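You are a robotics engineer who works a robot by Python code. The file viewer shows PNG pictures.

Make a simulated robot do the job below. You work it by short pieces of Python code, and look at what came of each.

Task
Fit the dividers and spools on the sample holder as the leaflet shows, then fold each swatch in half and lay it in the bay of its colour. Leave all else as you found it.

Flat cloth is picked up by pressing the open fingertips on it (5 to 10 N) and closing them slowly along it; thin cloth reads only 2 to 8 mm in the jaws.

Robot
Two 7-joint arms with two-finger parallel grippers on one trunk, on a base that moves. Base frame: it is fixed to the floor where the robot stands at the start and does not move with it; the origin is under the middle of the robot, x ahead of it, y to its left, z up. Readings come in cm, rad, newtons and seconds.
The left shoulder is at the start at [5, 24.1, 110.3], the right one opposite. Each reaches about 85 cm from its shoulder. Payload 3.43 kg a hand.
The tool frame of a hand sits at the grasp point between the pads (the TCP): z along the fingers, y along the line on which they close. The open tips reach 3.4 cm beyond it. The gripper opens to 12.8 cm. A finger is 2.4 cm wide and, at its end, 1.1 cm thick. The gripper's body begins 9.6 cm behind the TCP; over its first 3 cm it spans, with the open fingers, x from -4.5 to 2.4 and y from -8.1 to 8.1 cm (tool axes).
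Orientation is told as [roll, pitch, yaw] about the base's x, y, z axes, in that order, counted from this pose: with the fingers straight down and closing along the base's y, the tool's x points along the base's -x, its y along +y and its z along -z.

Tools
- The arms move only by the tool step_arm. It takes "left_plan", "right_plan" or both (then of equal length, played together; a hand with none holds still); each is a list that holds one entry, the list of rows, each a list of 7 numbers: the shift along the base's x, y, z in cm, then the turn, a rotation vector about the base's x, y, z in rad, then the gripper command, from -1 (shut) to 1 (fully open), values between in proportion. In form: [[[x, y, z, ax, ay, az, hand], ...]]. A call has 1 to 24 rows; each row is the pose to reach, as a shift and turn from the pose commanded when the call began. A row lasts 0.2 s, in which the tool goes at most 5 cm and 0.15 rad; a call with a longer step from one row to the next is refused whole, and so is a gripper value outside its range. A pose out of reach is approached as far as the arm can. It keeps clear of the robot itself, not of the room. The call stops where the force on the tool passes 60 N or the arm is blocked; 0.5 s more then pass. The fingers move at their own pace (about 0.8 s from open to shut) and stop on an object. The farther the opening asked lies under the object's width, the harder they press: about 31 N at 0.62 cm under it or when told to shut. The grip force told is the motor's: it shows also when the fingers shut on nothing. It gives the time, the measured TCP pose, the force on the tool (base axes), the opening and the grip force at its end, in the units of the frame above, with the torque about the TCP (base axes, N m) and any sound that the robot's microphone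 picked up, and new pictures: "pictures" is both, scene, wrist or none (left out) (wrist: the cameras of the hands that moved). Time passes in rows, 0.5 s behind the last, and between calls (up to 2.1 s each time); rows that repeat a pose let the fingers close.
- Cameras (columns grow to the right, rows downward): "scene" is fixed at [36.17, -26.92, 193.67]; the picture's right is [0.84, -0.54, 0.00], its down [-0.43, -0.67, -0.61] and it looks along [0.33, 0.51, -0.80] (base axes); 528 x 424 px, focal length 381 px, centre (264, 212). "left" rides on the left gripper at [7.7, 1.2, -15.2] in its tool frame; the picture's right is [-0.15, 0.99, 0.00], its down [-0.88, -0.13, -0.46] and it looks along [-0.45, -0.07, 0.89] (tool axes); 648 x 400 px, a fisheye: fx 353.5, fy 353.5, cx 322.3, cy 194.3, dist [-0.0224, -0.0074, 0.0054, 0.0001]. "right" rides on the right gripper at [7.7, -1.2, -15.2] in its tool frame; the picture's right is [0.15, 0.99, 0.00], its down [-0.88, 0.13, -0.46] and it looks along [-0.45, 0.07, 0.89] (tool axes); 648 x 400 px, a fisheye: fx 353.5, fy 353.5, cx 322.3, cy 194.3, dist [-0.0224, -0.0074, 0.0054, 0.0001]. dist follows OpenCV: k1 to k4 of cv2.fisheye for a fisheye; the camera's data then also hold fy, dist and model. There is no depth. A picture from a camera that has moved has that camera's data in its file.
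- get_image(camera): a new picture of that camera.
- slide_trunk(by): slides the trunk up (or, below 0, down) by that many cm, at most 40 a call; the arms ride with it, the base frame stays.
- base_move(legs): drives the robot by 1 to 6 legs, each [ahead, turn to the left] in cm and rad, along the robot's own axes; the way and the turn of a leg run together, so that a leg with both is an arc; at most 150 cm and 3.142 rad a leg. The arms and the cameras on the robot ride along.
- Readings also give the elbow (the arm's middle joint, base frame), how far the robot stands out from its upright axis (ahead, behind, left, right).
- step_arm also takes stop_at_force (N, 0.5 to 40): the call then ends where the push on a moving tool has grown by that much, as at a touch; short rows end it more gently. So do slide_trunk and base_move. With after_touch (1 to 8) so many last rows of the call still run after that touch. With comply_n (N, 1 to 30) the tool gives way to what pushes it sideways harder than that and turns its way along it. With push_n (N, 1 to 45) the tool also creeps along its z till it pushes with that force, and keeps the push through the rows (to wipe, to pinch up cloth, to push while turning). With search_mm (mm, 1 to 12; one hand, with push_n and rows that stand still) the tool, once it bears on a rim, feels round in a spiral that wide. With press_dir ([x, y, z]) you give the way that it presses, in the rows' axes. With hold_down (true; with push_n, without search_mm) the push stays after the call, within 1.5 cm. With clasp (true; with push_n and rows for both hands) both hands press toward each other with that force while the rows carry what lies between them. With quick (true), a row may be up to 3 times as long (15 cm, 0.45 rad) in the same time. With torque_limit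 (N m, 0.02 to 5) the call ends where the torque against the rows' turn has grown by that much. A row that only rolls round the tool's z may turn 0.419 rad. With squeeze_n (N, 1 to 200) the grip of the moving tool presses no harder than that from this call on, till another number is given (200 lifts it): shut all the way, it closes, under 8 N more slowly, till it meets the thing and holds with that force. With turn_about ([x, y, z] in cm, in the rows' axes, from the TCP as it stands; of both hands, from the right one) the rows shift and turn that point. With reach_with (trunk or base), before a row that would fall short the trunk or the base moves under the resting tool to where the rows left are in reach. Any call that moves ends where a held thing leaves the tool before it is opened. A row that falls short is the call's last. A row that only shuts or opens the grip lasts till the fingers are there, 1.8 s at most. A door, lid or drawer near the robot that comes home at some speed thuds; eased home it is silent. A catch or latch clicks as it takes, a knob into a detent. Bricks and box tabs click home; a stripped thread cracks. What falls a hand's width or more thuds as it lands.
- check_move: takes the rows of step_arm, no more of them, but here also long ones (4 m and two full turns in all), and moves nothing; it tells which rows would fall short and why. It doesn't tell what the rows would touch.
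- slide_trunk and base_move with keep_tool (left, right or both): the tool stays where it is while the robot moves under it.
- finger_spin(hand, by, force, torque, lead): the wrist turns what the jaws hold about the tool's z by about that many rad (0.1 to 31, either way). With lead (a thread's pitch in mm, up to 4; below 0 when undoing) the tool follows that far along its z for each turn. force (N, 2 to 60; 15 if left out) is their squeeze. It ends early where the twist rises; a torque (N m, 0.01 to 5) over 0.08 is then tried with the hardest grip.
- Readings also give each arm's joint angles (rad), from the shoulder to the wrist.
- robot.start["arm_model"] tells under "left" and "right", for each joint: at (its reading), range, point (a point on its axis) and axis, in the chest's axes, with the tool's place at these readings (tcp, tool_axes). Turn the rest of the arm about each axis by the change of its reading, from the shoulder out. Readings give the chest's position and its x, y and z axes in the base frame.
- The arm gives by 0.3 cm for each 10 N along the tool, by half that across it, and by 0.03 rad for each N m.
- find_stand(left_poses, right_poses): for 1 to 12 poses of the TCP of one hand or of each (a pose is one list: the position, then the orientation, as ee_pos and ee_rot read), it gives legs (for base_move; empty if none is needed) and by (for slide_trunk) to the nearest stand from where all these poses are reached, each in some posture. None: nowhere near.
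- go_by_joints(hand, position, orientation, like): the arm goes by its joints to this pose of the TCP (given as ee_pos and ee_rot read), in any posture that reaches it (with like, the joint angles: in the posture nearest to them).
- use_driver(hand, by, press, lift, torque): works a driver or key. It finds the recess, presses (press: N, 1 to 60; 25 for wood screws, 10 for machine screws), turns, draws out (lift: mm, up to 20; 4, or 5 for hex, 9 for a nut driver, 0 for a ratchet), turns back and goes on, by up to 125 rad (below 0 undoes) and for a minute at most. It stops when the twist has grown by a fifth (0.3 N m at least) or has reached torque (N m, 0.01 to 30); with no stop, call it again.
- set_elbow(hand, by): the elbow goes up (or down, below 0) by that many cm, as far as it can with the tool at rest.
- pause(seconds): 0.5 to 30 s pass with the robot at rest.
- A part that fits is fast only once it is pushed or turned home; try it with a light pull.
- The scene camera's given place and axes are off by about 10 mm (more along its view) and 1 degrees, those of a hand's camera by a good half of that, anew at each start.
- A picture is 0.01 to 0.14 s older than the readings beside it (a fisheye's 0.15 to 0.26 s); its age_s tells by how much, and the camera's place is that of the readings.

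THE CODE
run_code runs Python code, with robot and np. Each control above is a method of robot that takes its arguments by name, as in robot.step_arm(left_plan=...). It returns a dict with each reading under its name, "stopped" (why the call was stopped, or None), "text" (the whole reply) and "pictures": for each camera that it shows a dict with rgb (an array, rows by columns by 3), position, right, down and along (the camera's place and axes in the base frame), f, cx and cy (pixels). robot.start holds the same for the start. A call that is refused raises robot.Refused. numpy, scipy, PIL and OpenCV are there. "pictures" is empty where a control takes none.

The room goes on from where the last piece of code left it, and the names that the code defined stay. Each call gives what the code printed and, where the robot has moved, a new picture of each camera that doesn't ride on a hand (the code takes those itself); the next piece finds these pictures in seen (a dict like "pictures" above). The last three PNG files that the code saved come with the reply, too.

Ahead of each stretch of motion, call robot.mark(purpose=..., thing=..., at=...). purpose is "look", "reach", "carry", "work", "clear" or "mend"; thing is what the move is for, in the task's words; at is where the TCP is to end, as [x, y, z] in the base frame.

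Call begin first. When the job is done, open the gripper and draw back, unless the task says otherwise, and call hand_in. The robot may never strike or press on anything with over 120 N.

Request:
begin()

```text
The code runs in /workdir/runs/start0.
time_s: 0.0
left_ee_pos: [17.01, 60.32, 100.23]
left_ee_rot: [0.002, 0.0, 0.002]
left_ft_force: [0.0, 0.0, 0.0]
left_torque: [0.0, 0.0, 0.0]
left_gripper_width: 12.8
left_gripper_force: 0.0
left_joint angles: [0.995, 2.293, -0.967, 1.826, 1.963, -1.614, -0.344]
left_elbow: [-10.5, 48.5, 121.7]
right_ee_pos: [41.95, -33.57, 103.73]
right_ee_rot: [0.0, -0.002, -0.002]
right_ft_force: [0.0, 0.0, 0.0]
right_torque: [0.0, 0.0, 0.0]
right_gripper_width: 12.8
right_gripper_force: 0.1
right_joint angles: [-0.466, 2.234, 0.649, 1.77, 2.157, -1.529, 0.55]
right_elbow: [15.4, -47.8, 127.5]
trunk travel left (down, up): [-27.4, 12.7]
robot x, y, heading: [0.02, -0.01, -0.003]
stands out: [47.0, 28.0, 68.0, 55.0]
chest position: [-0.0, 0.0, 110.27]
chest axes: [[1.0, 0.0, 0.0], [0.0, 1.0, 0.0], [0.0, 0.0, 1.0]]
at 0 s; pictures: scene
```

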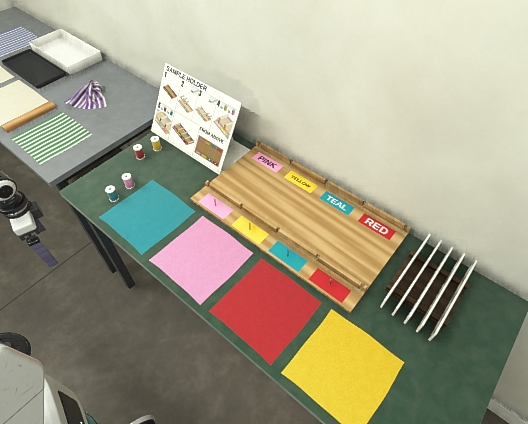

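```python
from PIL import Image
import cv2, json
print(robot.start.keys())
print(robot.start['arm_model'])
sc=robot.get_image(camera='scene')
print(sc.keys())
P=sc['pictures']['scene']
print({k:v for k,v in P.items() if k!='rgb'})
def save(name,img,s=1):
    im=Image.fromarray(np.ascontiguousarray(img).astype(np.uint8))
    if s!=1: im=im.resize((int(im.width*s),int(im.height*s)),Image.LANCZOS)
    im.save(name)
save('scene.png',P['rgb'],3)
L=robot.get_image(camera='left')['pictures']['left']
R=robot.get_image(camera='right')['pictures']['right']
print({k:v for k,v in L.items() if k!='rgb'})
print({k:v for k,v in R.items() if k!='rgb'})
save('l.png',L['rgb'],2);save('r.png',R['rgb'],2)
```

```text
dict_keys(['stopped', 'text', 'time_s', 'left_ee_pos', 'left_ee_rot', 'left_ft_force', 'left_torque', 'left_gripper_width', 'left_gripper_force', 'left_joint angles', 'left_elbow', 'right_ee_pos', 'right_ee_rot', 'right_ft_force', 'right_torque', 'right_gripper_width', 'right_gripper_force', 'right_joint angles', 'right_elbow', 'trunk travel left (down, up)', 'robot x, y, heading', 'stands out', 'chest position', 'chest axes', 'pictures', 'arm_model'])
{'left': {'at': [0.99519, 2.29371, -0.96656, 1.82631, 1.96437, -1.6153, -0.34348], 'range': [[-1.15192, 2.96706], [-0.40143, 2.56563], [-2.56563, 2.56563], [0.03491, 2.51327], [-2.86234, 2.86234], [-2.00713, 2.00713], [-3.00197, 3.00197]], 'point': [[5.0, 17.68, 0.0], [5.0, 24.12, 0.0], [-0.16, 31.09, 3.35], [-10.55, 48.45, 11.44], [-2.18, 53.42, 12.64], [17.01, 60.29, 13.56], [17.01, 60.3, 8.06]], 'axis': [[0.0, -1.0, 0.0], [0.5443, 0.0, 0.8389], [0.5549, -0.7499, -0.3601], [-0.0906, 0.3758, -0.9223], [-0.9403, -0.3372, -0.045], [0.3376, -0.9413, -0.001], [-0.0002, -0.0011, 1.0]], 'slides': [False, False, False, False, False, False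, False], 'tcp': [17.01, 60.32, -10.04], 'tool_axes': [[-1.0, -0.001, -0.0002], [-0.001, 1.0, 0.0011], [0.0002, 0.0011, -1.0]]}, 'right': {'at': [-0.46583, 2.23455, 0.64979, 1.76907, 2.1567, -1.52804, 0.54926], 'range': [[-1.15192, 2.96706], [-0.40143, 2.56563], [-2.56563, 2.56563], [0.03491, 2.51327], [-2.86234, 2.86234], [-2.00713, 2.00713], [-3.00197, 3.00197]], 'point': [[5.0, -17.67, 0.0], [5.0, -24.11, 0.0], [7.57, -31.44, 5.12], [15.43, -47.79, 17.2], [24.52, -44.19, 17.91], [41.92, -33.57, 17.06], [41.93, -33.57, 11.56]], 'axis': [[0.0, -1.0, 0.0], [-0.8935, 0.0, 0.4491], [0.2767, -0.7877, 0.5504], [-0.2589, 0.4905, 0.8321], [0.8528, 0.5206, -0.0416], [0.5211, -0.8535, 0.0007], [0.0014, 0.0, -1.0]], 'slides': [False, False, False, False, False, False, False], 'tcp': [41.95, -33.57, -6.54], 'tool_axes': [[-1.0, 0.0012, -0.0014], [0.0012, 1.0, 0.0], [0.0014, 0.0, -1.0]]}}
dict_keys(['stopped', 'text', 'taken', 'pictures'])
{'position': array([ 36.17, -26.92, 193.67]), 'right': array([ 0.8412, -0.5407,  0.    ]), 'down': array([-0.4302, -0.6693, -0.6058]), 'along': array([ 0.3275,  0.5096, -0.7956]), 'f': 380.8, 'cx': 264.0, 'cy': 212.0, 'age_s': 0.094}
{'position': array([  9.3 ,  61.41, 115.37]), 'right': array([1.452e-01, 9.894e-01, 9.000e-04]), 'down': array([ 0.8806, -0.1298,  0.4558]), 'along': array([ 0.4511, -0.0654, -0.8901]), 'f': 353.5, 'cx': 322.3, 'cy': 194.3, 'fy': 353.5, 'dist': array([-0.0224, -0.0074,  0.0054,  0.0001]), 'model': 'fisheye', 'age_s': 0.173}
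{'position': array([ 34.26, -34.76, 118.9 ]), 'right': array([-1.452e-01,  9.894e-01, -1.000e-04]), 'down': array([0.8802, 0.1291, 0.4569]), 'along': array([ 0.452 ,  0.0663, -0.8895]), 'f': 353.5, 'cx': 322.3, 'cy': 194.3, 'fy': 353.5, 'dist': array([-0.0224, -0.0074,  0.0054,  0.0001]), 'model': 'fisheye', 'age_s': 0.206}
at 0 s; pictures: scene.png, l.png, r.png
```

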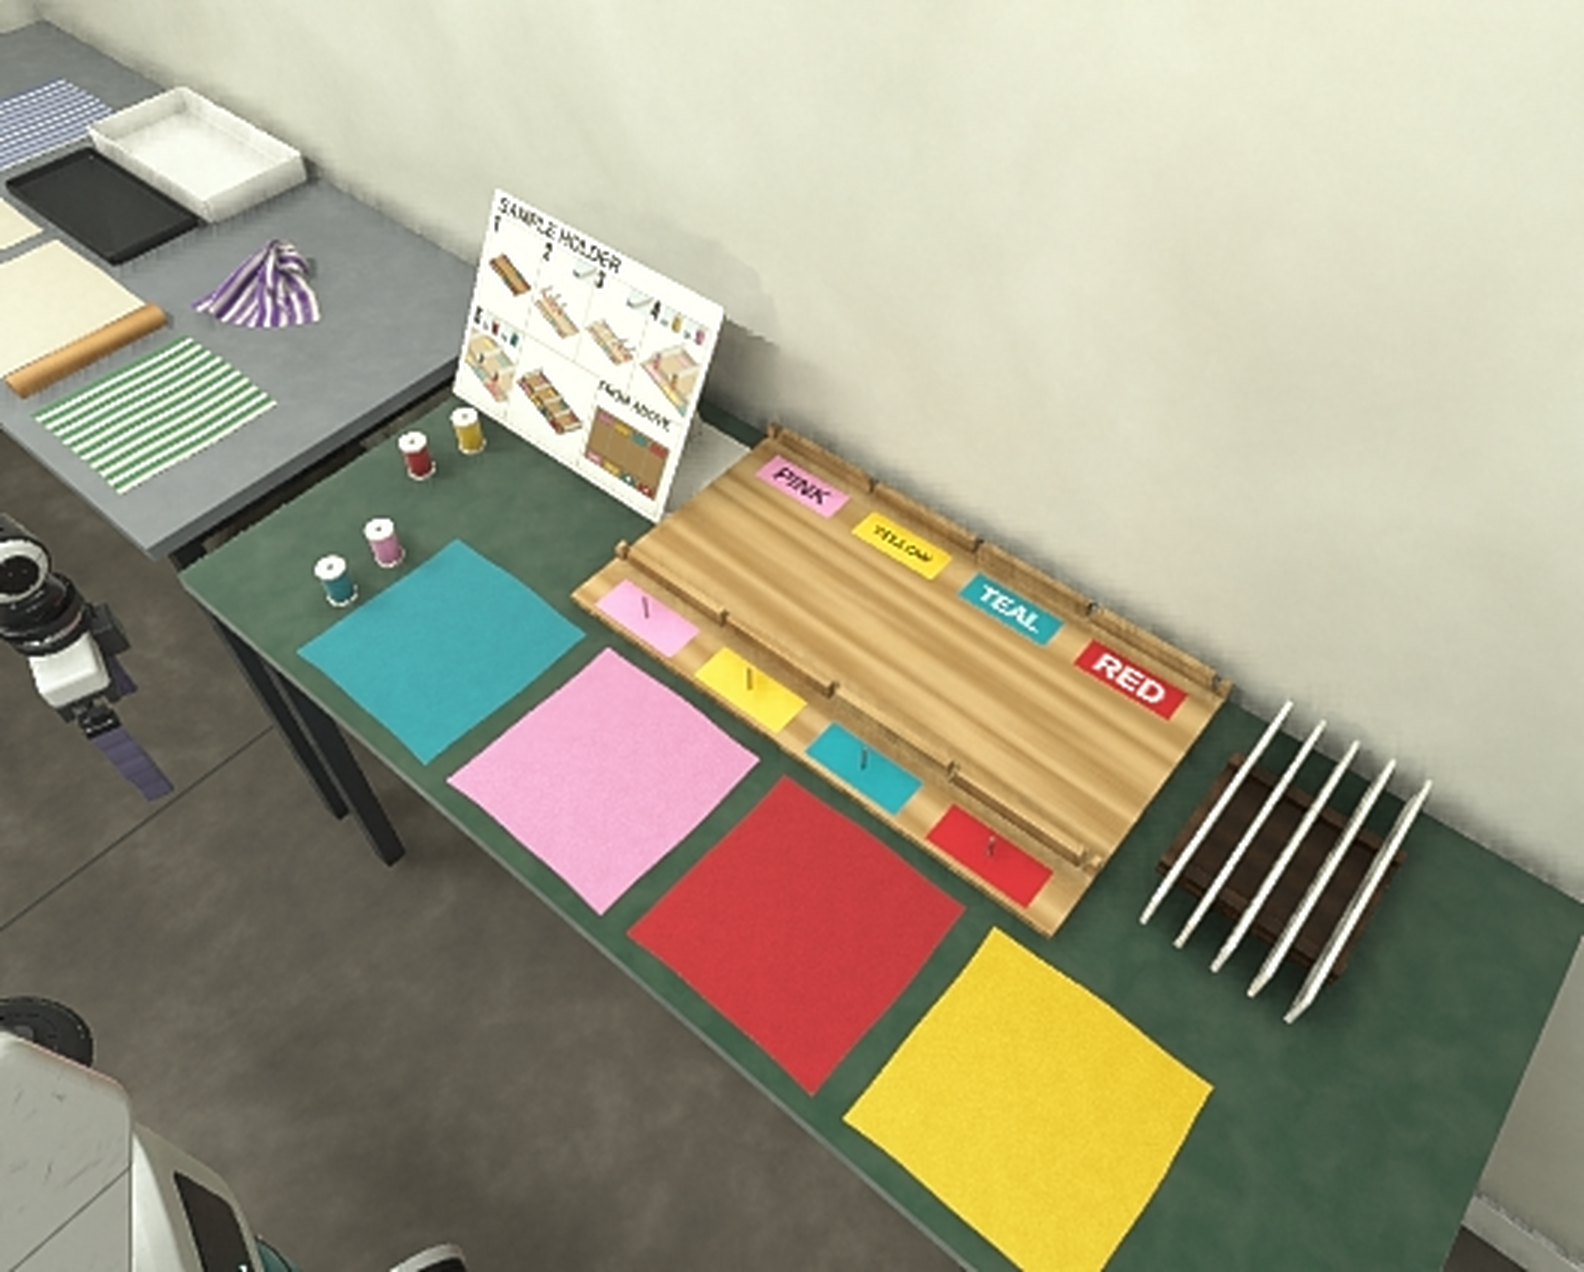

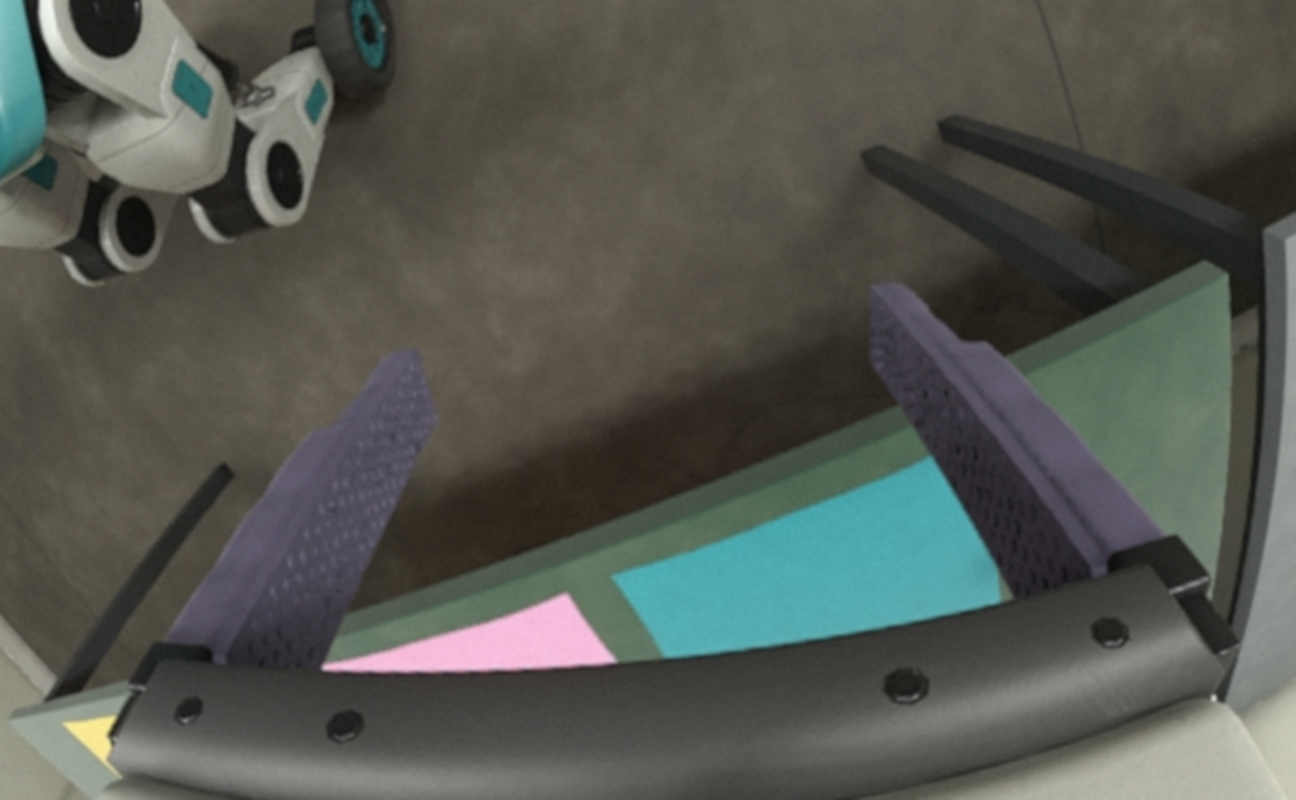

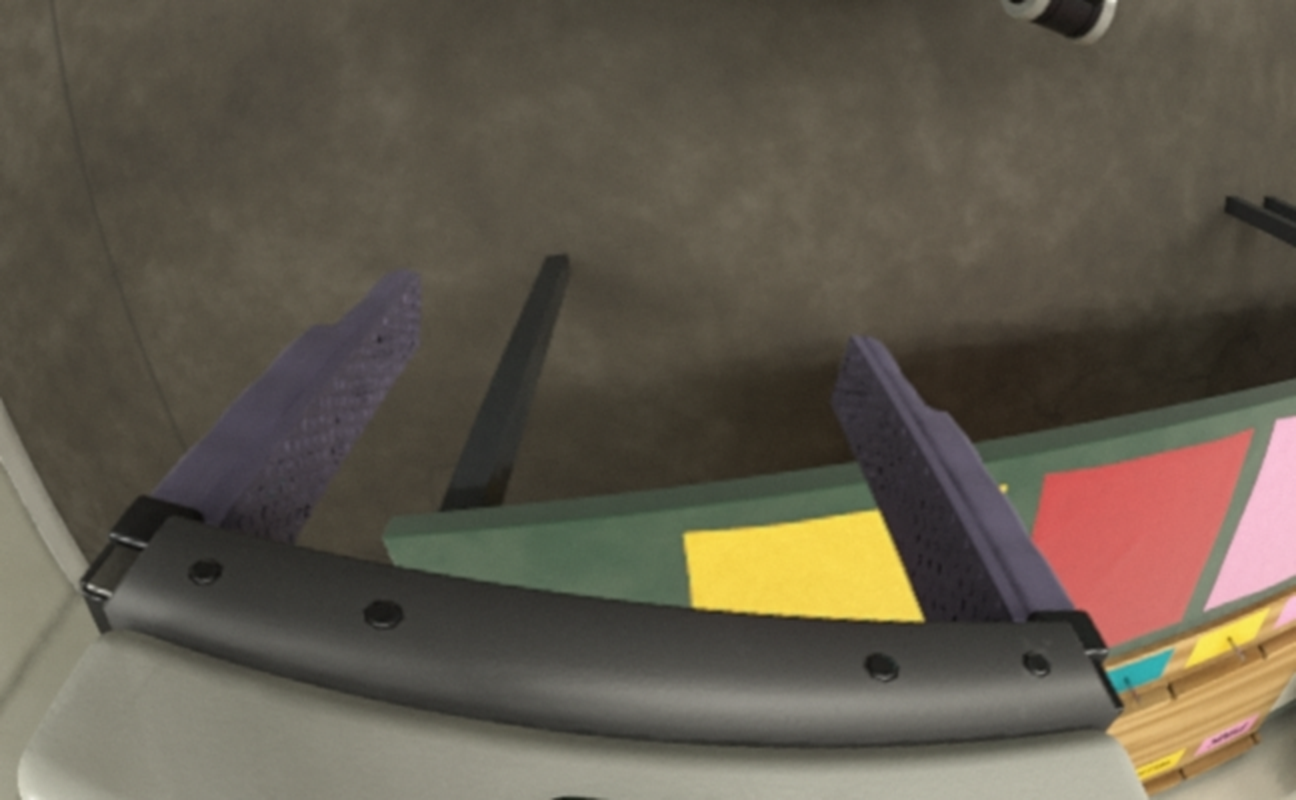

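```python
from scipy.spatial.transform import Rotation as Rot
def avg(cam,n=8):
    ps=[robot.get_image(camera=cam)['pictures'][cam] for _ in range(n)]
    p=dict(ps[-1]); p['rgb']=np.mean([q['rgb'].astype(float) for q in ps],0)
    p['sd']=np.std([q['rgb'].astype(float) for q in ps],0).mean()
    return p
S0=avg('scene',12); print(S0['sd'])
def crop(name,p,x0,y0,x1,y1,s,grid=0):
    img=p['rgb'] if isinstance(p,dict) else p
    c=np.clip(img[y0:y1,x0:x1],0,255).astype(np.uint8)
    c=cv2.resize(c,None,fx=s,fy=s,interpolation=cv2.INTER_CUBIC)
    if grid:
        c=c.copy()
        for x in range((x0//grid+1)*grid,x1,grid):
            X=int((x-x0+.5)*s); cv2.line(c,(X,0),(X,8),(255,0,255),1); cv2.putText(c,str(x),(X-12,20),0,0.4,(255,0,255),1)
        for y in range((y0//grid+1)*grid,y1,grid):
            Y=int((y-y0+.5)*s); cv2.line(c,(0,Y),(8,Y),(255,0,255),1); cv2.putText(c,str(y),(10,Y+4),0,0.4,(255,0,255),1)
    Image.fromarray(c).save(name)
crop('a.png',S0,140,55,260,185,9,10)
crop('b.png',S0,180,130,420,320,6,10)
crop('c.png',S0,365,220,495,350,9,10)
L0=avg('left',4);R0=avg('right',4)
```

```text
0.6370105945564123
at 0 s; pictures: a.png, b.png, c.png
```

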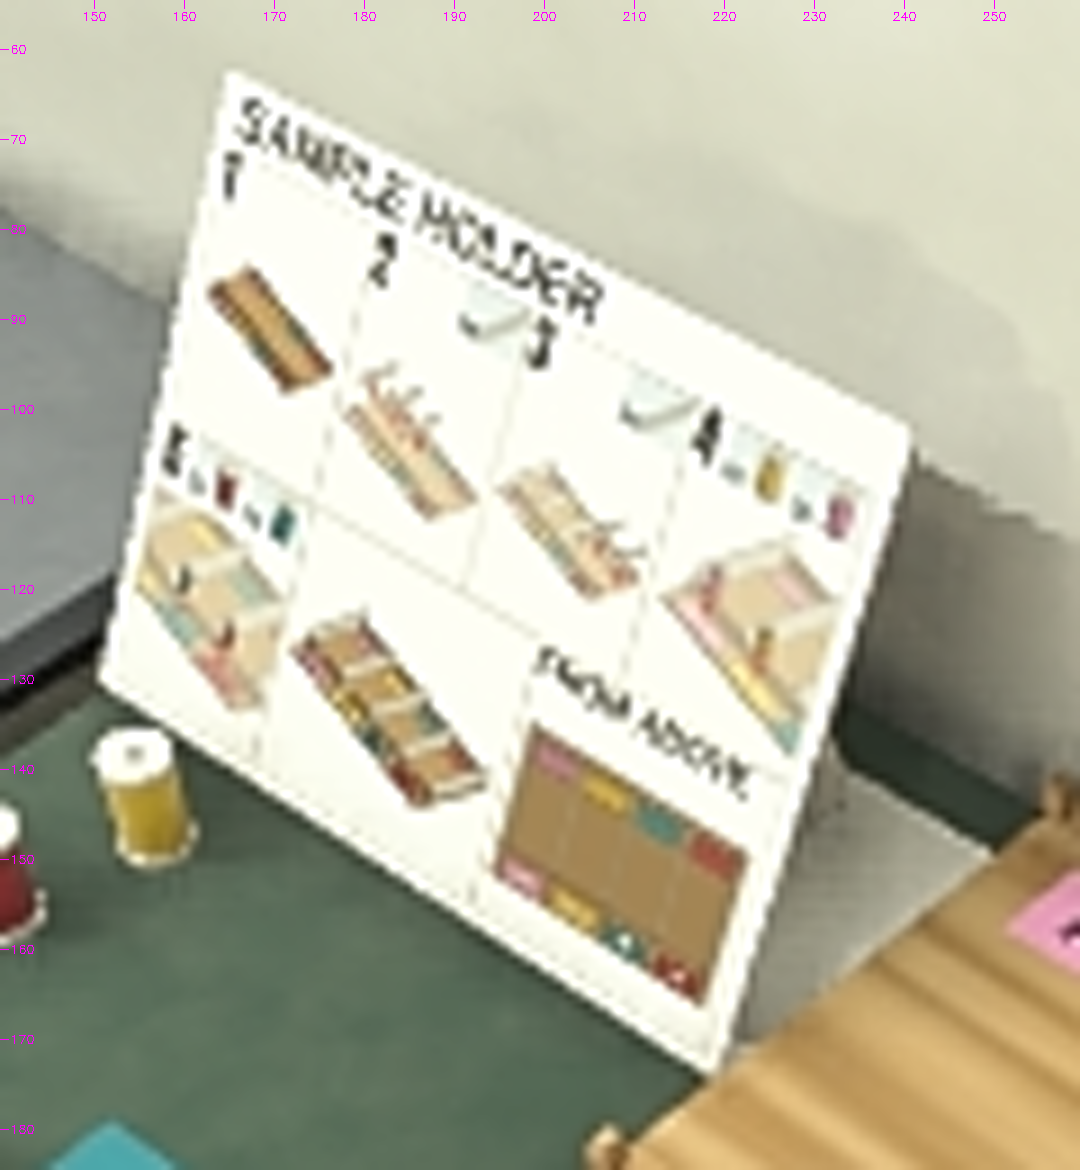

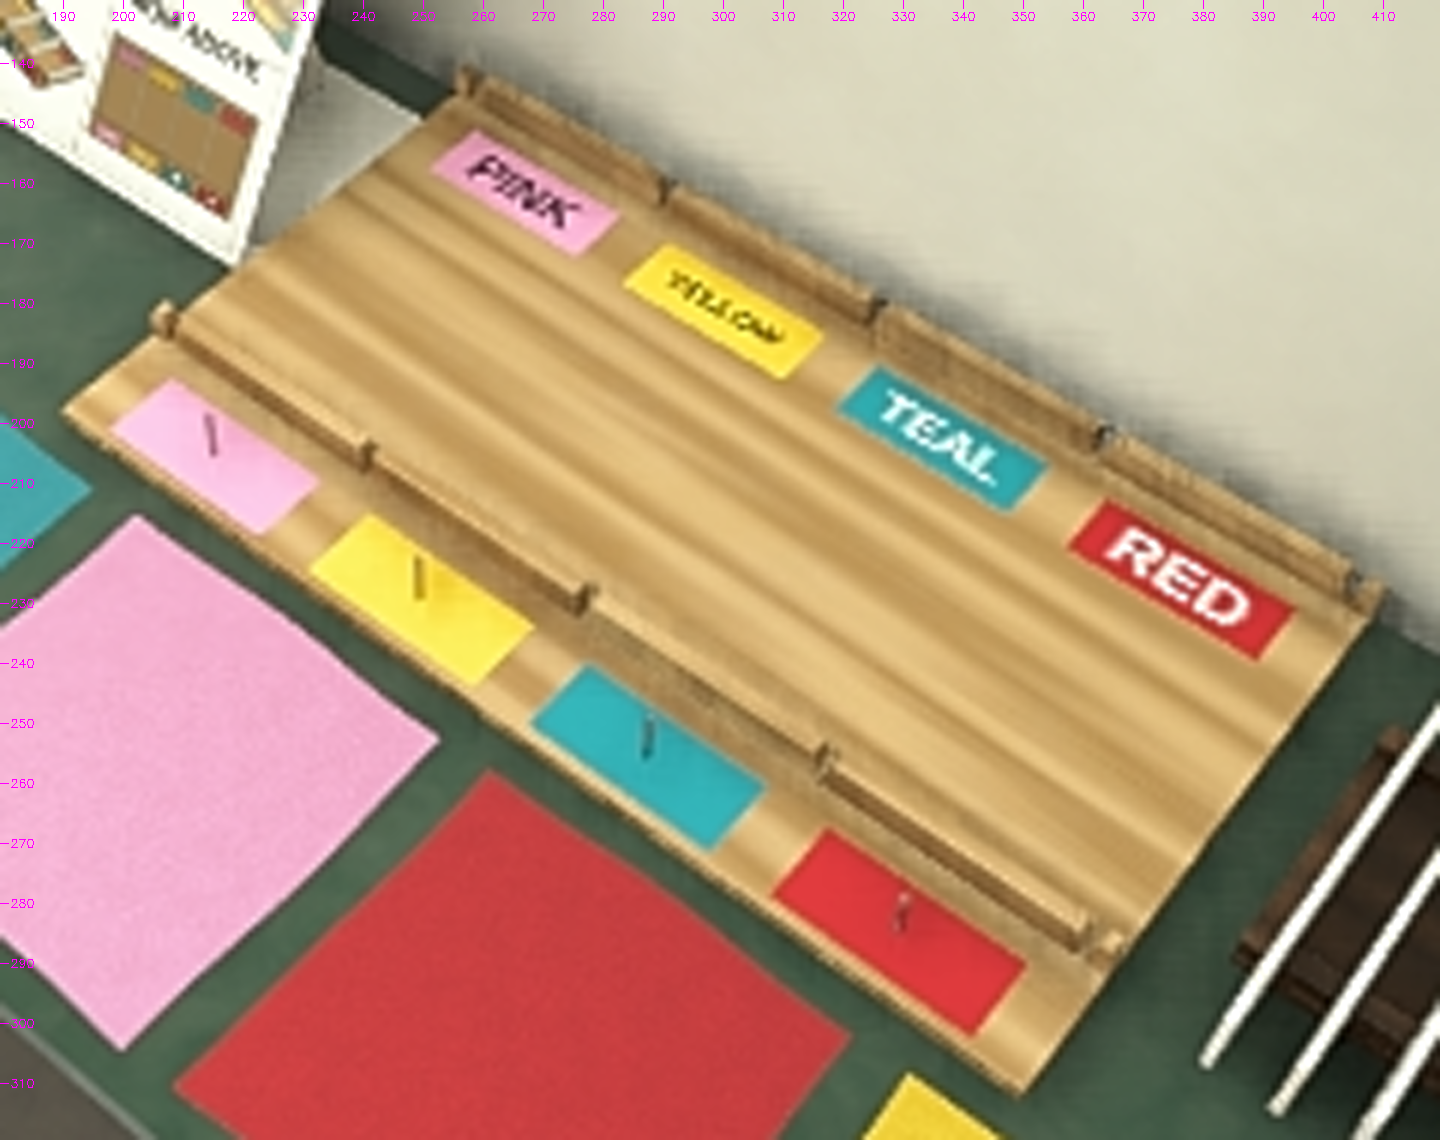

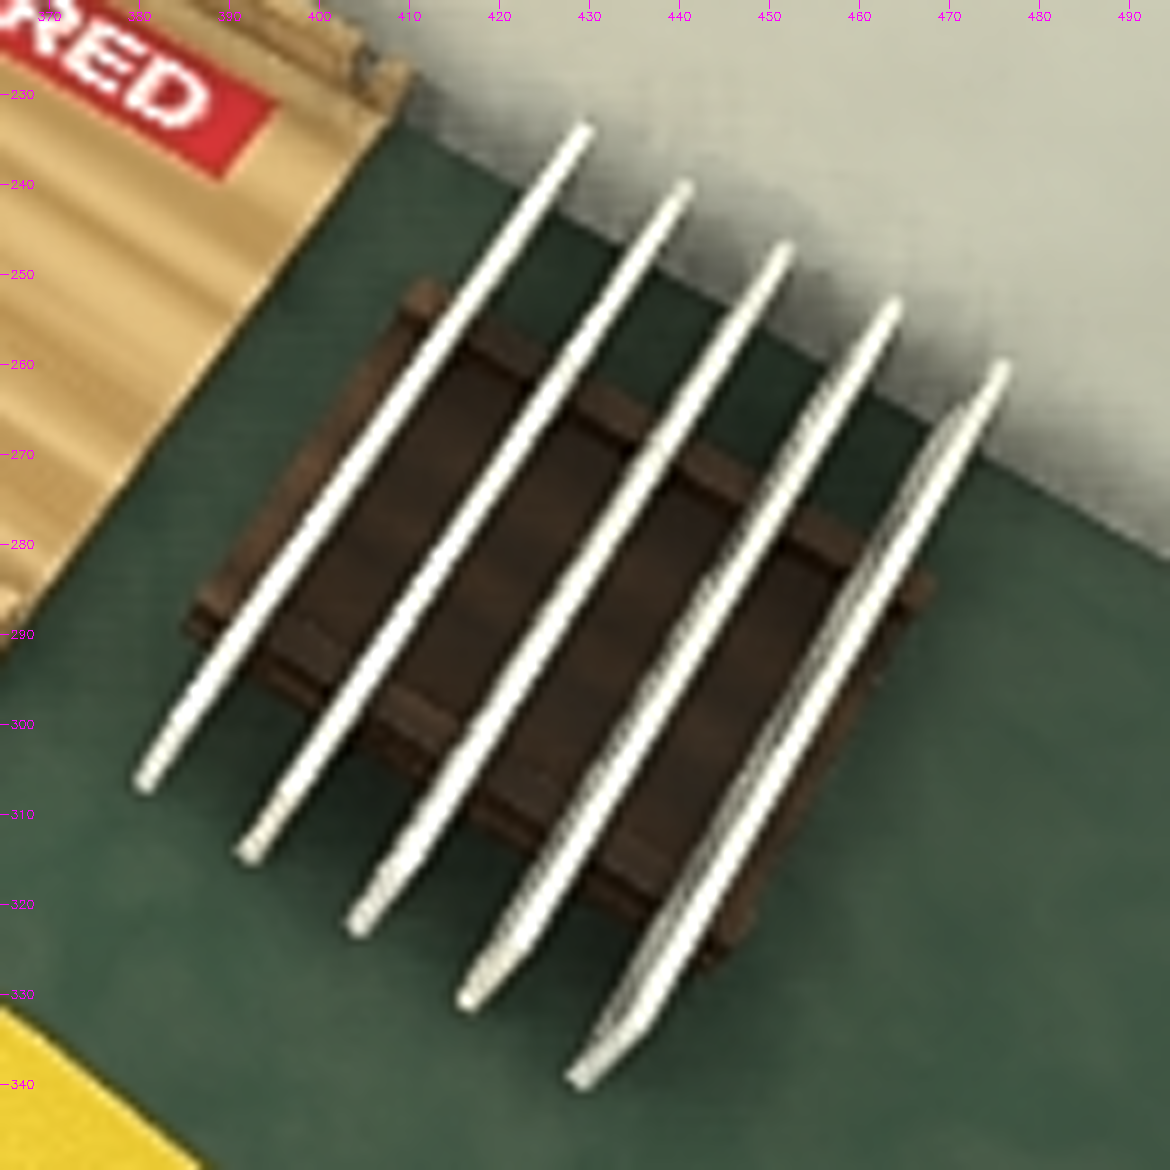

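```python
def ray(p,u,v):
    x=(u-p['cx'])/p['f']; y=(v-p['cy'])/p.get('fy',p['f'])
    if p.get('model')=='fisheye':
        k=p['dist']; td=np.hypot(x,y); th=td
        for _ in range(10):
            th=td/(1+k[0]*th**2+k[1]*th**4+k[2]*th**6+k[3]*th**8)
        s=np.sin(th)/max(td,1e-9); d=np.array([x*s,y*s,np.cos(th)])
    else:
        d=np.array([x,y,1.]); d/=np.linalg.norm(d)
    return np.array(p['position'],float), d[0]*np.array(p['right'])+d[1]*np.array(p['down'])+d[2]*np.array(p['along'])
def proj(p,X):
    X=np.asarray(X,float); D=X-np.array(p['position'])
    x=D@np.array(p['right']);y=D@np.array(p['down']);z=D@np.array(p['along'])
    if p.get('model')=='fisheye':
        k=p['dist']; r=np.hypot(x,y); th=np.arctan2(r,z)
        td=th*(1+k[0]*th**2+k[1]*th**4+k[2]*th**6+k[3]*th**8); s=td/np.maximum(r,1e-9)
        return np.stack([p['cx']+p['f']*x*s,p['cy']+p['fy']*y*s],-1)
    return np.stack([p['cx']+p['f']*x/z,p['cy']+p['f']*y/z],-1)
def onz(p,u,v,z):
    o,d=ray(p,u,v); return o+d*(z-o[2])/d[2]
def tri(obs):
    A=np.zeros((3,3));b=np.zeros(3);rs=[]
    for p,u,v in obs:
        o,d=ray(p,u,v); d=d/np.linalg.norm(d); M=np.eye(3)-np.outer(d,d);A+=M;b+=M@o;rs.append((o,M))
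    X=np.linalg.solve(A,b); return X,[round(float(np.linalg.norm(M@(X-o))),2) for o,M in rs]
np.set_printoptions(precision=2,suppress=True)
# scene px from 3x picture
s=lambda x,y:(S0,x/3-.33,y/3-.33)
l=lambda x,y:(L0,x/2-.25,y/2-.25)
r=lambda x,y:(R0,x/2-.25,y/2-.25)
print('teal FR',tri([s(426,765),l(612,576)]))
print('pink FL',tri([s(446,779),l(568,593)]))
print('red FR',tri([s(815,1096),r(1044,473)]))
print('red FL',tri([s(627,934),r(1254,429)]))
print('pink FR',tri([s(601,915),r(1276,419)]))
print('table corner',tri([s(180,574),l(1228,276)]))
print('yellow FL',tri([s(843,1118),r(1007,484)]))
print('pink BR',tri([s(760,760),r(1205,610)]))
```

```text
teal FR (array([38.35, 53.93, 80.98]), [1.55, 1.55])
pink FL (array([39.55, 50.84, 80.99]), [1.47, 1.47])
red FR (array([54.98, -2.51, 82.15]), [0.56, 0.56])
red FL (array([48.34, 21.53, 81.36]), [1.21, 1.21])
pink FR (array([47.09, 25.04, 81.  ]), [1.23, 1.23])
table corner (array([21.87, 93.1 , 85.35]), [0.76, 0.76])
yellow FL (array([56.  , -5.65, 82.51]), [0.55, 0.55])
pink BR (array([70.57, 32.06, 80.85]), [0.84, 0.84])
at 0 s; pictures: none, as the robot has not moved
```

```python
def topview(name,p,z,x0,x1,y0,y1,s,grid=10,T=None):
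    # rows: x decreasing, cols: y decreasing
    xs=np.arange(x1,x0,-1/s); ys=np.arange(y1,y0,-1/s)
    Xg,Yg=np.meshgrid(xs,ys,indexing='ij'); Pw=np.stack([Xg,Yg,np.full_like(Xg,z)],-1)
    if T is not None: Pw=T(Pw)
    uv=proj(p,Pw).astype(np.float32)
    im=cv2.remap(np.clip(p['rgb'],0,255).astype(np.uint8),uv[...,0],uv[...,1],cv2.INTER_CUBIC)
    raw=im.copy()
    if grid:
        ov=im.copy()
        for x in np.arange(np.ceil(x0/grid)*grid,x1,grid):
            Y=int(round((x1-x)*s)); cv2.line(ov,(0,Y),(im.shape[1],Y),(255,0,255),1)
        for y in np.arange(np.ceil(y0/grid)*grid,y1,grid):
            X=int(round((y1-y)*s)); cv2.line(ov,(X,0),(X,im.shape[0]),(255,0,255),1)
        im=cv2.addWeighted(ov,.35,im,.65,0)
        for x in np.arange(np.ceil(x0/grid)*grid,x1,grid):
            Y=int(round((x1-x)*s)); cv2.putText(im,'%g'%x,(2,Y-2),0,0.45,(255,255,255),1)
        for y in np.arange(np.ceil(y0/grid)*grid,y1,grid):
            X=int(round((y1-y)*s)); cv2.putText(im,'%g'%y,(X+2,12),0,0.45,(255,255,255),1)
    if name: Image.fromarray(im).save(name)
    return raw
_=topview('a.png',S0,81,10,135,-60,115,8)
```

```text
at 0 s; pictures: a.png
```

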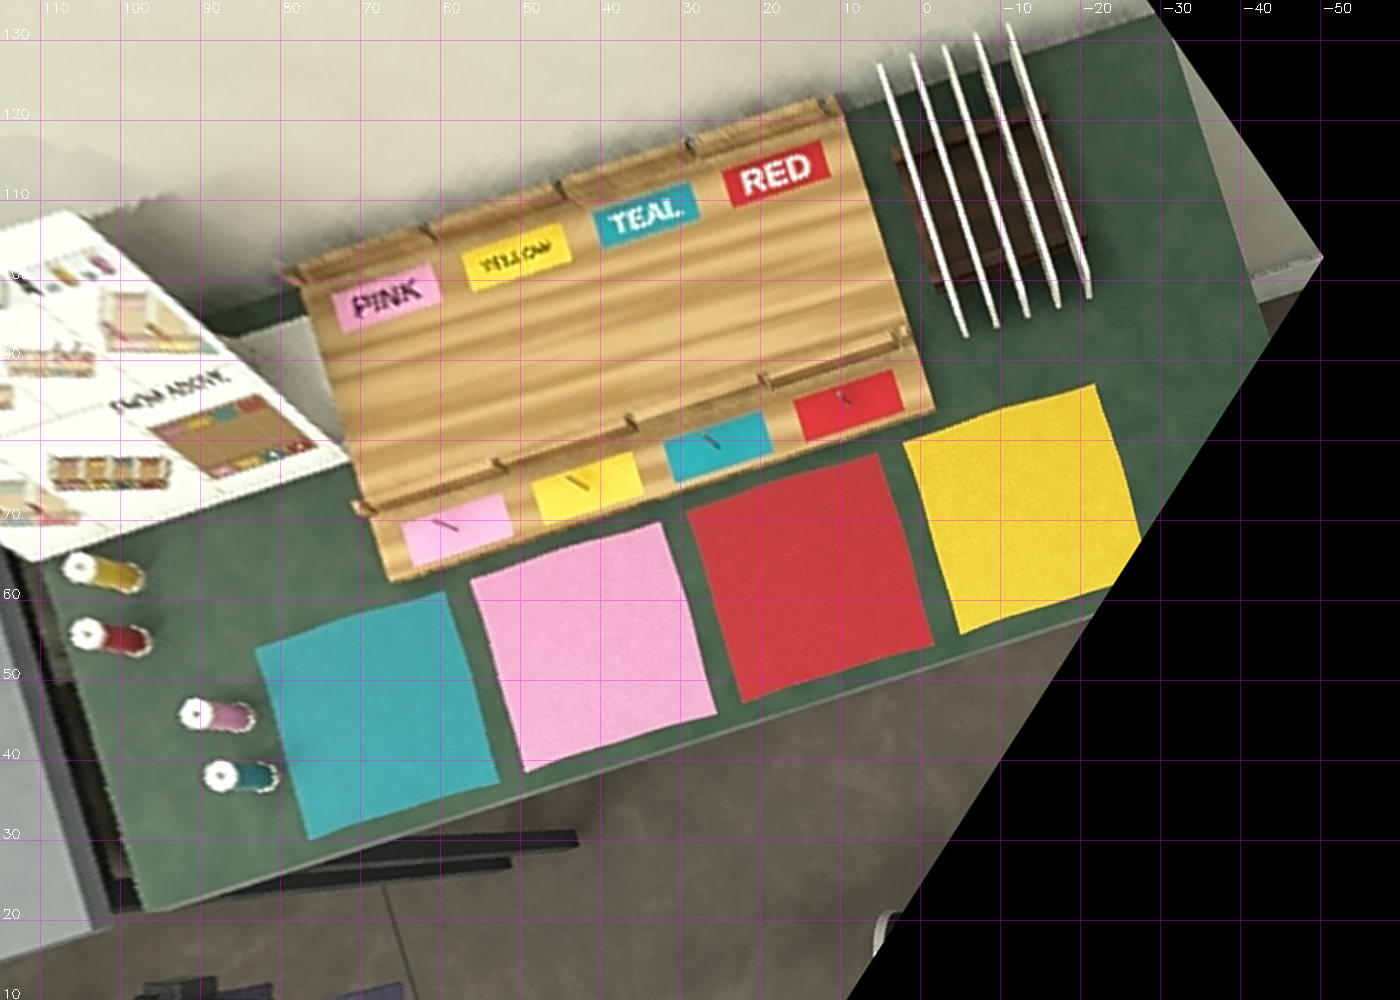

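```python
TH=0.301
Uv=np.array([np.cos(TH),np.sin(TH),0]);Vv=np.array([-np.sin(TH),np.cos(TH),0]);Zv=np.array([0,0,1.])
RT=np.stack([Uv,Vv,Zv],1)
def W(p): return np.asarray(p,float)@RT.T
def Tb(p): return np.asarray(p,float)@RT
_=topview('a.png',S0,81,35,135,-75,100,8,T=W)
crop('b.png',L0,0,0,240,170,5,20)
crop('c.png',S0,0,300,200,424,6,20)
for nm,(x,y) in dict(wheelL=(368,30),kneeL=(282,178),kneeR=(130,230),wheelR=(40,175),hipL=(105,15),thigh=(160,185),tealfront=(45,120)).items():
    o,d=ray(*l(x,y)); print(nm,[ (o+d*(z-o[2])/d[2]) for z in (10,30,45,60,75,90)])
```

```text
wheelL [array([-3.75, 21.09, 10.  ]), array([-1.27, 28.74, 30.  ]), array([ 0.58, 34.48, 45.  ]), array([ 2.44, 40.22, 60.  ]), array([ 4.3 , 45.96, 75.  ]), array([ 6.16, 51.7 , 90.  ])]
kneeL [array([15.64,  0.52, 10.  ]), array([14.44, 12.07, 30.  ]), array([13.53, 20.74, 45.  ]), array([12.63, 29.41, 60.  ]), array([11.73, 38.08, 75.  ]), array([10.83, 46.75, 90.  ])]
kneeR [array([ 15.63, -36.71,  10.  ]), array([ 14.43, -18.09,  30.  ]), array([13.53, -4.12, 45.  ]), array([12.63,  9.85, 60.  ]), array([11.73, 23.82, 75.  ]), array([10.82, 37.79, 90.  ])]
wheelR [array([ -2.58, -59.17,  10.  ]), array([ -0.33, -36.29,  30.  ]), array([  1.36, -19.12,  45.  ]), array([ 3.05, -1.95, 60.  ]), array([ 4.75, 15.21, 75.  ]), array([ 6.44, 32.38, 90.  ])]
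hipL [array([-25.79, -31.02,  10.  ]), array([-19.13, -13.48,  30.  ]), array([-14.14,  -0.32,  45.  ]), array([-9.14, 12.84, 60.  ]), array([-4.14, 26.  , 75.  ]), array([ 0.85, 39.16, 90.  ])]
thigh [array([  9.67, -25.93,  10.  ]), array([ 9.6 , -9.35, 30.  ]), array([ 9.55,  3.08, 45.  ]), array([ 9.5 , 15.51, 60.  ]), array([ 9.44, 27.95, 75.  ]), array([ 9.39, 40.38, 90.  ])]
tealfront [array([-12.65, -53.49,  10.  ]), array([ -8.48, -31.68,  30.  ]), array([ -5.36, -15.33,  45.  ]), array([-2.23,  1.03, 60.  ]), array([ 0.89, 17.39, 75.  ]), array([ 4.02, 33.74, 90.  ])]
at 0 s; pictures: a.png, b.png, c.png
```

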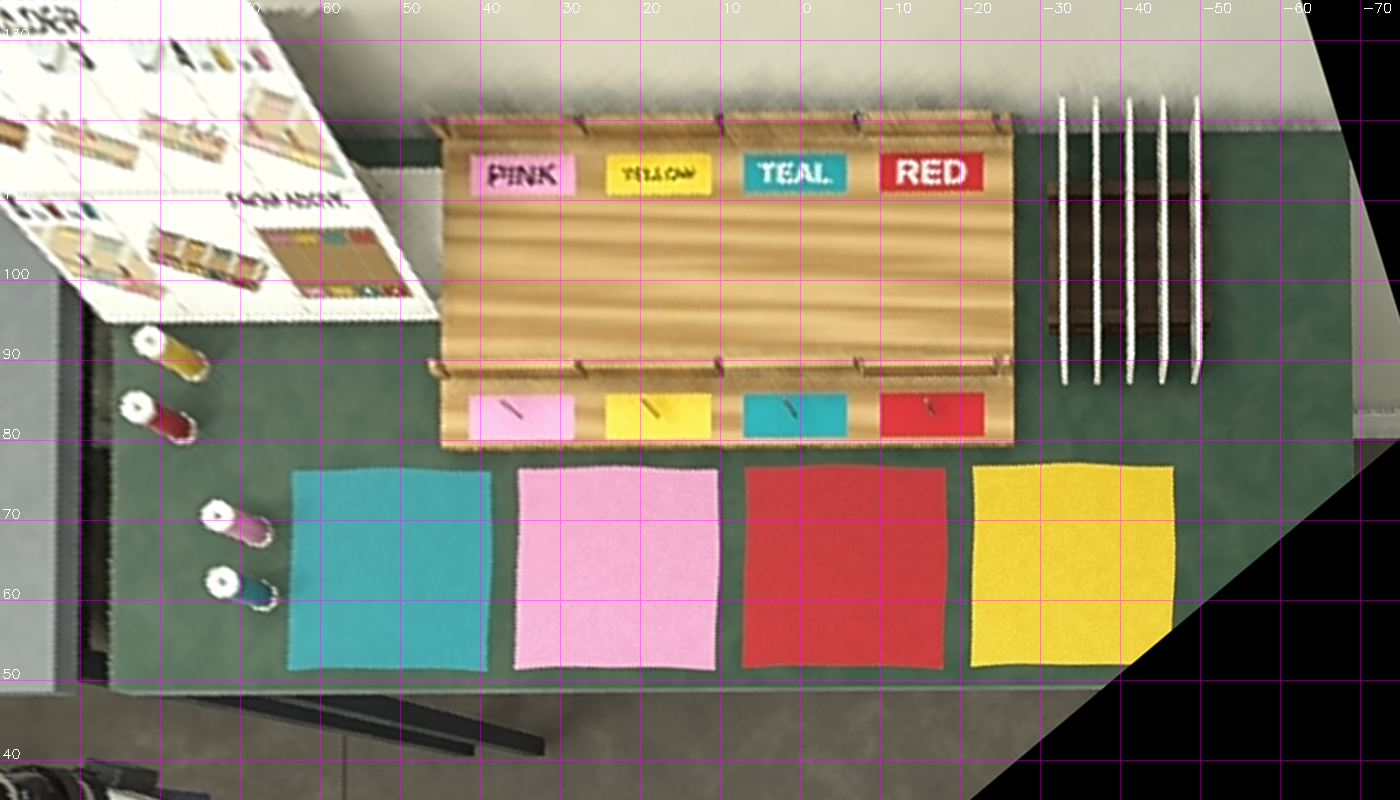

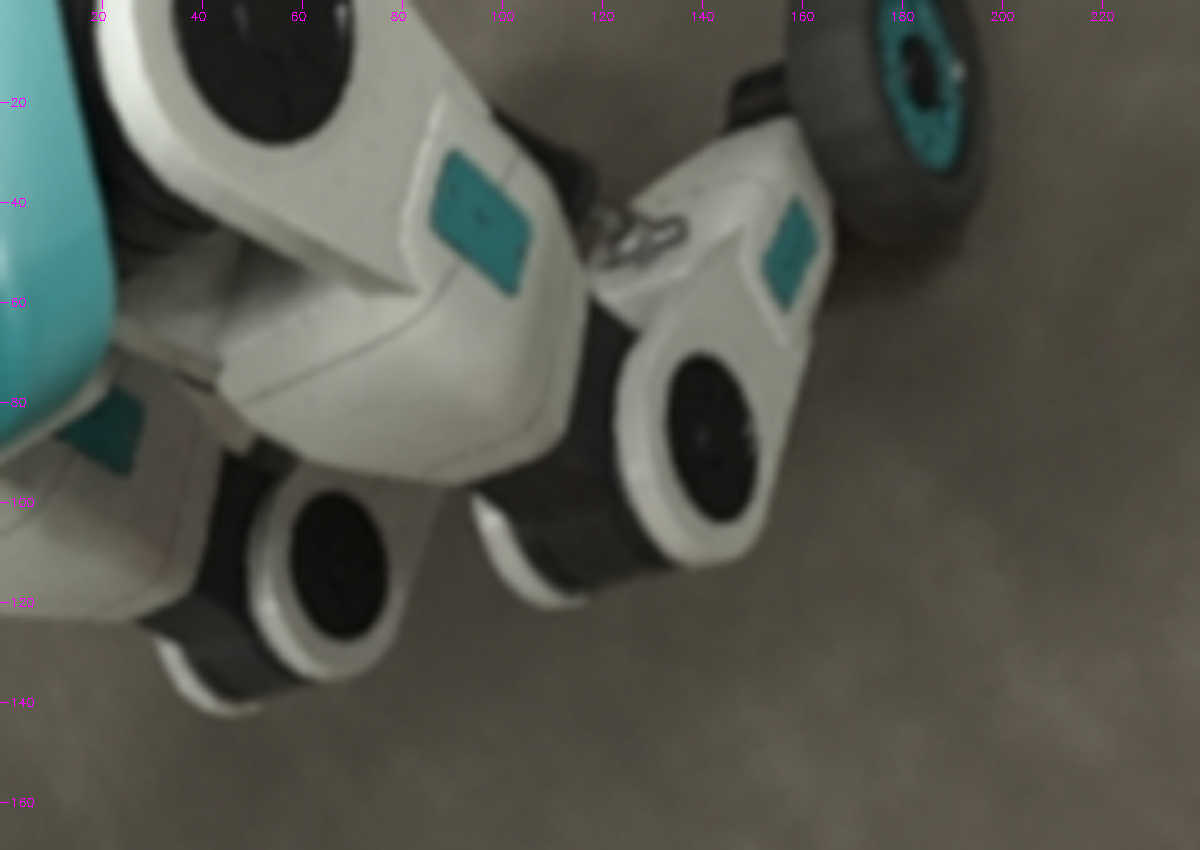

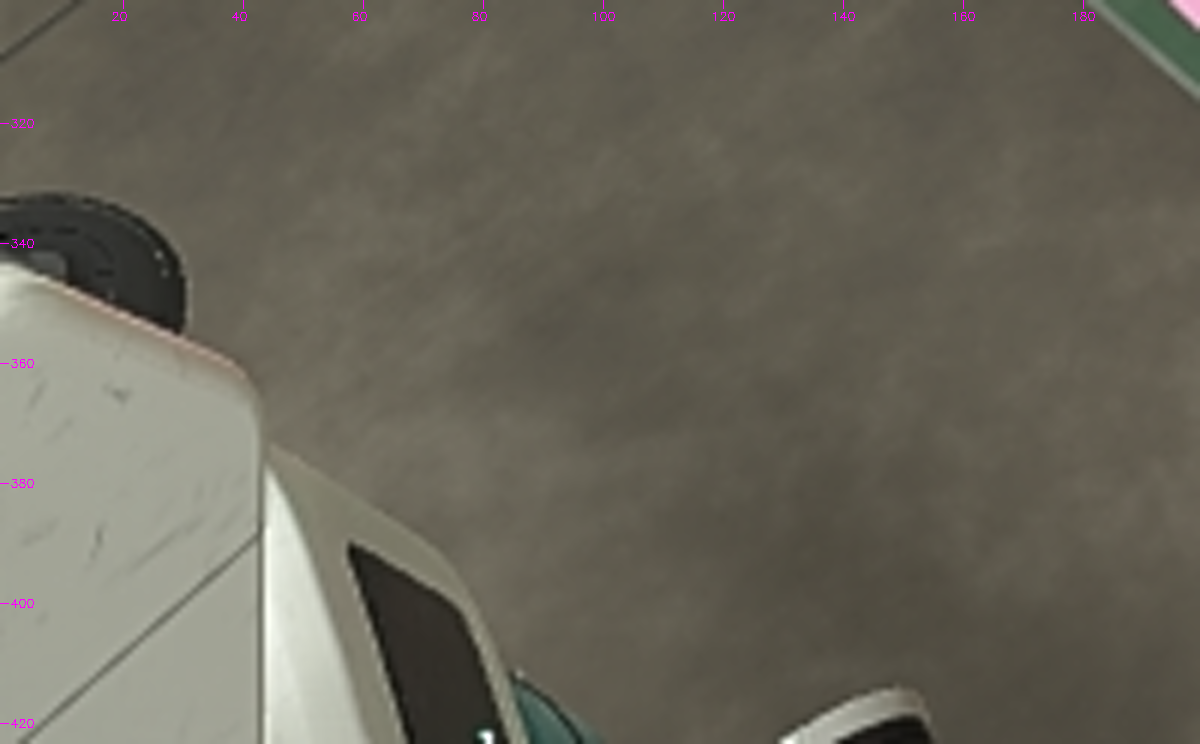

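```python
for nm,(x,y) in dict(teal1=(0,88),teal2=(23,60),teal3=(11,0),kneefront=(145,112),thigh=(90,97),thighR=(15,123),hip=(54,10),hipedge=(20,5),wheelfront=(183,48)).items():
    o,d=ray(L0,x,y); print(nm,[ (o+d*(yy-o[1])/d[1]) for yy in (25,20,15,10,0,-10)])
for nm,(x,y) in dict(sh=(15,335),corner=(42,365),c2=(75,395),teal=(97,422),knee=(150,415)).items():
    print(nm,[onz(S0,x,y,z) for z in (125,118,110,100,90,80,40)])
AM=robot.start['arm_model']
def fk(h,q,full=False):
    m=AM[h]; Rr=np.eye(3); t=np.zeros(3); pts=[];axs=[]
    for i in range(7):
        a=np.array(m['axis'][i]);a/=np.linalg.norm(a);p=np.array(m['point'][i])
        pts.append(Rr@p+t);axs.append(Rr@a)
        Ri=Rot.from_rotvec(a*(q[i]-m['at'][i])).as_matrix()
        t=Rr@(p-Ri@p)+t; Rr=Rr@Ri
    pos=Rr@np.array(m['tcp'])+t; ax=Rr@np.array(m['tool_axes']).T
    return (pos,ax,np.array(pts),np.array(axs)) if full else (pos,ax)
for h in('left','right'):
    print(fk(h,np.zeros(7),True))
R0m=np.diag([-1.,1,-1])
def rpy2R(e): return Rot.from_euler('xyz',e).as_matrix()@R0m
def R2rpy(R): return Rot.from_matrix(R@R0m.T).as_euler('xyz')
for pit in (0,-0.5,-0.8):
    e=R2rpy(RT@rpy2R([0,pit,0]))
    print(pit,robot.find_stand(right_poses=[list(W([100,-48,87]))+list(e),list(W([100,-24,87]))+list(e)]))
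```

```text
teal1 [array([ 4.92, 25.  , 86.92]), array([ 4.32, 20.  , 83.01]), array([ 3.72, 15.  , 79.11]), array([ 3.12, 10.  , 75.2 ]), array([ 1.92,  0.  , 67.39]), array([  0.72, -10.  ,  59.57])]
teal2 [array([ 2.41, 25.  , 81.85]), array([ 1.46, 20.  , 77.25]), array([ 0.51, 15.  , 72.65]), array([-0.43, 10.  , 68.04]), array([-2.33,  0.  , 58.84]), array([ -4.22, -10.  ,  49.63])]
teal3 [array([-6.08, 25.  , 82.29]), array([-8.19, 20.  , 77.74]), array([-10.3,  15. ,  73.2]), array([-12.41,  10.  ,  68.66]), array([-16.63,   0.  ,  59.57]), array([-20.86, -10.  ,  50.48])]
kneefront [array([17.81, 25.  , 53.08]), array([18.98, 20.  , 44.52]), array([20.15, 15.  , 35.97]), array([21.32, 10.  , 27.41]), array([23.66,  0.  , 10.3 ]), array([ 26.  , -10.  ,  -6.81])]
thigh [array([10.79, 25.  , 69.19]), array([11.  , 20.  , 62.85]), array([11.2, 15. , 56.5]), array([11.41, 10.  , 50.16]), array([11.81,  0.  , 37.48]), array([ 12.22, -10.  ,  24.79])]
thighR [array([ 9.65, 25.  , 86.02]), array([ 9.69, 20.  , 81.99]), array([ 9.74, 15.  , 77.96]), array([ 9.79, 10.  , 73.92]), array([ 9.89, -0.  , 65.86]), array([  9.98, -10.  ,  57.8 ])]
hip [array([-4.06, 25.  , 73.55]), array([-5.9, 20. , 67.8]), array([-7.73, 15.  , 62.06]), array([-9.56, 10.  , 56.32]), array([-13.23,   0.  ,  44.83]), array([-16.9 , -10.  ,  33.35])]
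hipedge [array([-5.25, 25.  , 80.67]), array([-7.24, 20.  , 75.91]), array([-9.24, 15.  , 71.15]), array([-11.24,  10.  ,  66.38]), array([-15.23,  -0.  ,  56.85]), array([-19.23, -10.  ,  47.32])]
wheelfront [array([ 7.  , 25.  , 25.48]), array([ 6.69, 20.  , 13.13]), array([ 6.37, 15.  ,  0.79]), array([  6.06,  10.  , -11.56]), array([  5.43,  -0.  , -36.25]), array([  4.8 , -10.  , -60.94])]
sh [array([ 11.13,  17.9 , 125.  ]), array([  8.57,  22.47, 118.  ]), array([  5.66,  27.69, 110.  ]), array([  2.01,  34.22, 100.  ]), array([-1.64, 40.74, 90.  ]), array([-5.28, 47.27, 80.  ]), array([-19.87,  73.37,  40.  ])]
corner [array([ 13.98,   9.82, 125.  ]), array([ 11.72,  13.57, 118.  ]), array([  9.13,  17.85, 110.  ]), array([  5.9,  23.2, 100. ]), array([ 2.67, 28.55, 90.  ]), array([-0.56, 33.9 , 80.  ]), array([-13.49,  55.3 ,  40.  ])]
c2 [array([ 17.42,   1.91, 125.  ]), array([ 15.51,   4.85, 118.  ]), array([ 13.32,   8.21, 110.  ]), array([ 10.59,  12.41, 100.  ]), array([ 7.86, 16.61, 90.  ]), array([ 5.13, 20.81, 80.  ]), array([-5.79, 37.61, 40.  ])]
teal [array([ 19.23,  -3.97, 125.  ]), array([ 17.5 ,  -1.63, 118.  ]), array([ 15.53,   1.05, 110.  ]), array([ 13.07,   4.39, 100.  ]), array([10.6 ,  7.73, 90.  ]), array([ 8.13, 11.08, 80.  ]), array([-1.73, 24.45, 40.  ])]
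knee [array([ 26.74,  -7.6 , 125.  ]), array([ 25.77,  -5.63, 118.  ]), array([ 24.68,  -3.38, 110.  ]), array([ 23.3 ,  -0.57, 100.  ]), array([21.93,  2.24, 90.  ]), array([20.55,  5.06, 80.  ]), array([15.06, 16.31, 40.  ])]
(array([  5. ,  24.1, -84.6]), array([[-1.,  0.,  0.],
       [ 0.,  1., -0.],
       [-0., -0., -1.]]), array([[  5.  ,  17.68,   0.  ],
       [  5.  ,  24.12,   0.  ],
       [  5.  ,  24.12,  -9.3 ],
       [  7.  ,  24.12, -30.99],
       [  5.  ,  24.11, -40.59],
       [  5.  ,  24.1 , -61.  ],
       [  5.  ,  24.1 , -66.5 ]]), array([[ 0., -1.,  0.],
       [ 1.,  0.,  0.],
       [-0.,  0.,  1.],
       [-0., -1.,  0.],
       [-0.,  0.,  1.],
       [-0., -1.,  0.],
       [-0.,  0.,  1.]]))
(array([  5.01, -24.11, -84.61]), array([[-1.,  0.,  0.],
       [ 0.,  1.,  0.],
       [-0.,  0., -1.]]), array([[  5.  , -17.67,   0.  ],
       [  5.  , -24.11,   0.  ],
       [  5.  , -24.11,  -9.3 ],
       [  7.  , -24.1 , -31.01],
       [  5.01, -24.11, -40.6 ],
       [  5.01, -24.11, -61.01],
       [  5.01, -24.11, -66.51]]), array([[ 0., -1.,  0.],
       [-1.,  0., -0.],
       [ 0.,  0., -1.],
       [ 0., -1., -0.],
       [ 0.,  0., -1.],
       [-0., -1., -0.],
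       [ 0.,  0., -1.]]))
0 {'stopped': None, 'text': 'legs: [[0.0, -0.541], [43.73, 0.0], [0.0, 2.112]]\nby: 0.0', 'legs': [[0.0, -0.541], [43.73, 0.0], [0.0, 2.112]], 'by': 0.0, 'pictures': {}}
-0.5 {'stopped': None, 'text': 'legs: [[37.5, 0.0], [0.0, 0.524]]\nby: 0.0', 'legs': [[37.5, 0.0], [0.0, 0.524]], 'by': 0.0, 'pictures': {}}
-0.8 {'stopped': None, 'text': 'legs: [[37.5, 0.0], [0.0, 0.262]]\nby: 0.0', 'legs': [[37.5, 0.0], [0.0, 0.262]], 'by': 0.0, 'pictures': {}}
at 0 s; pictures: scene
```

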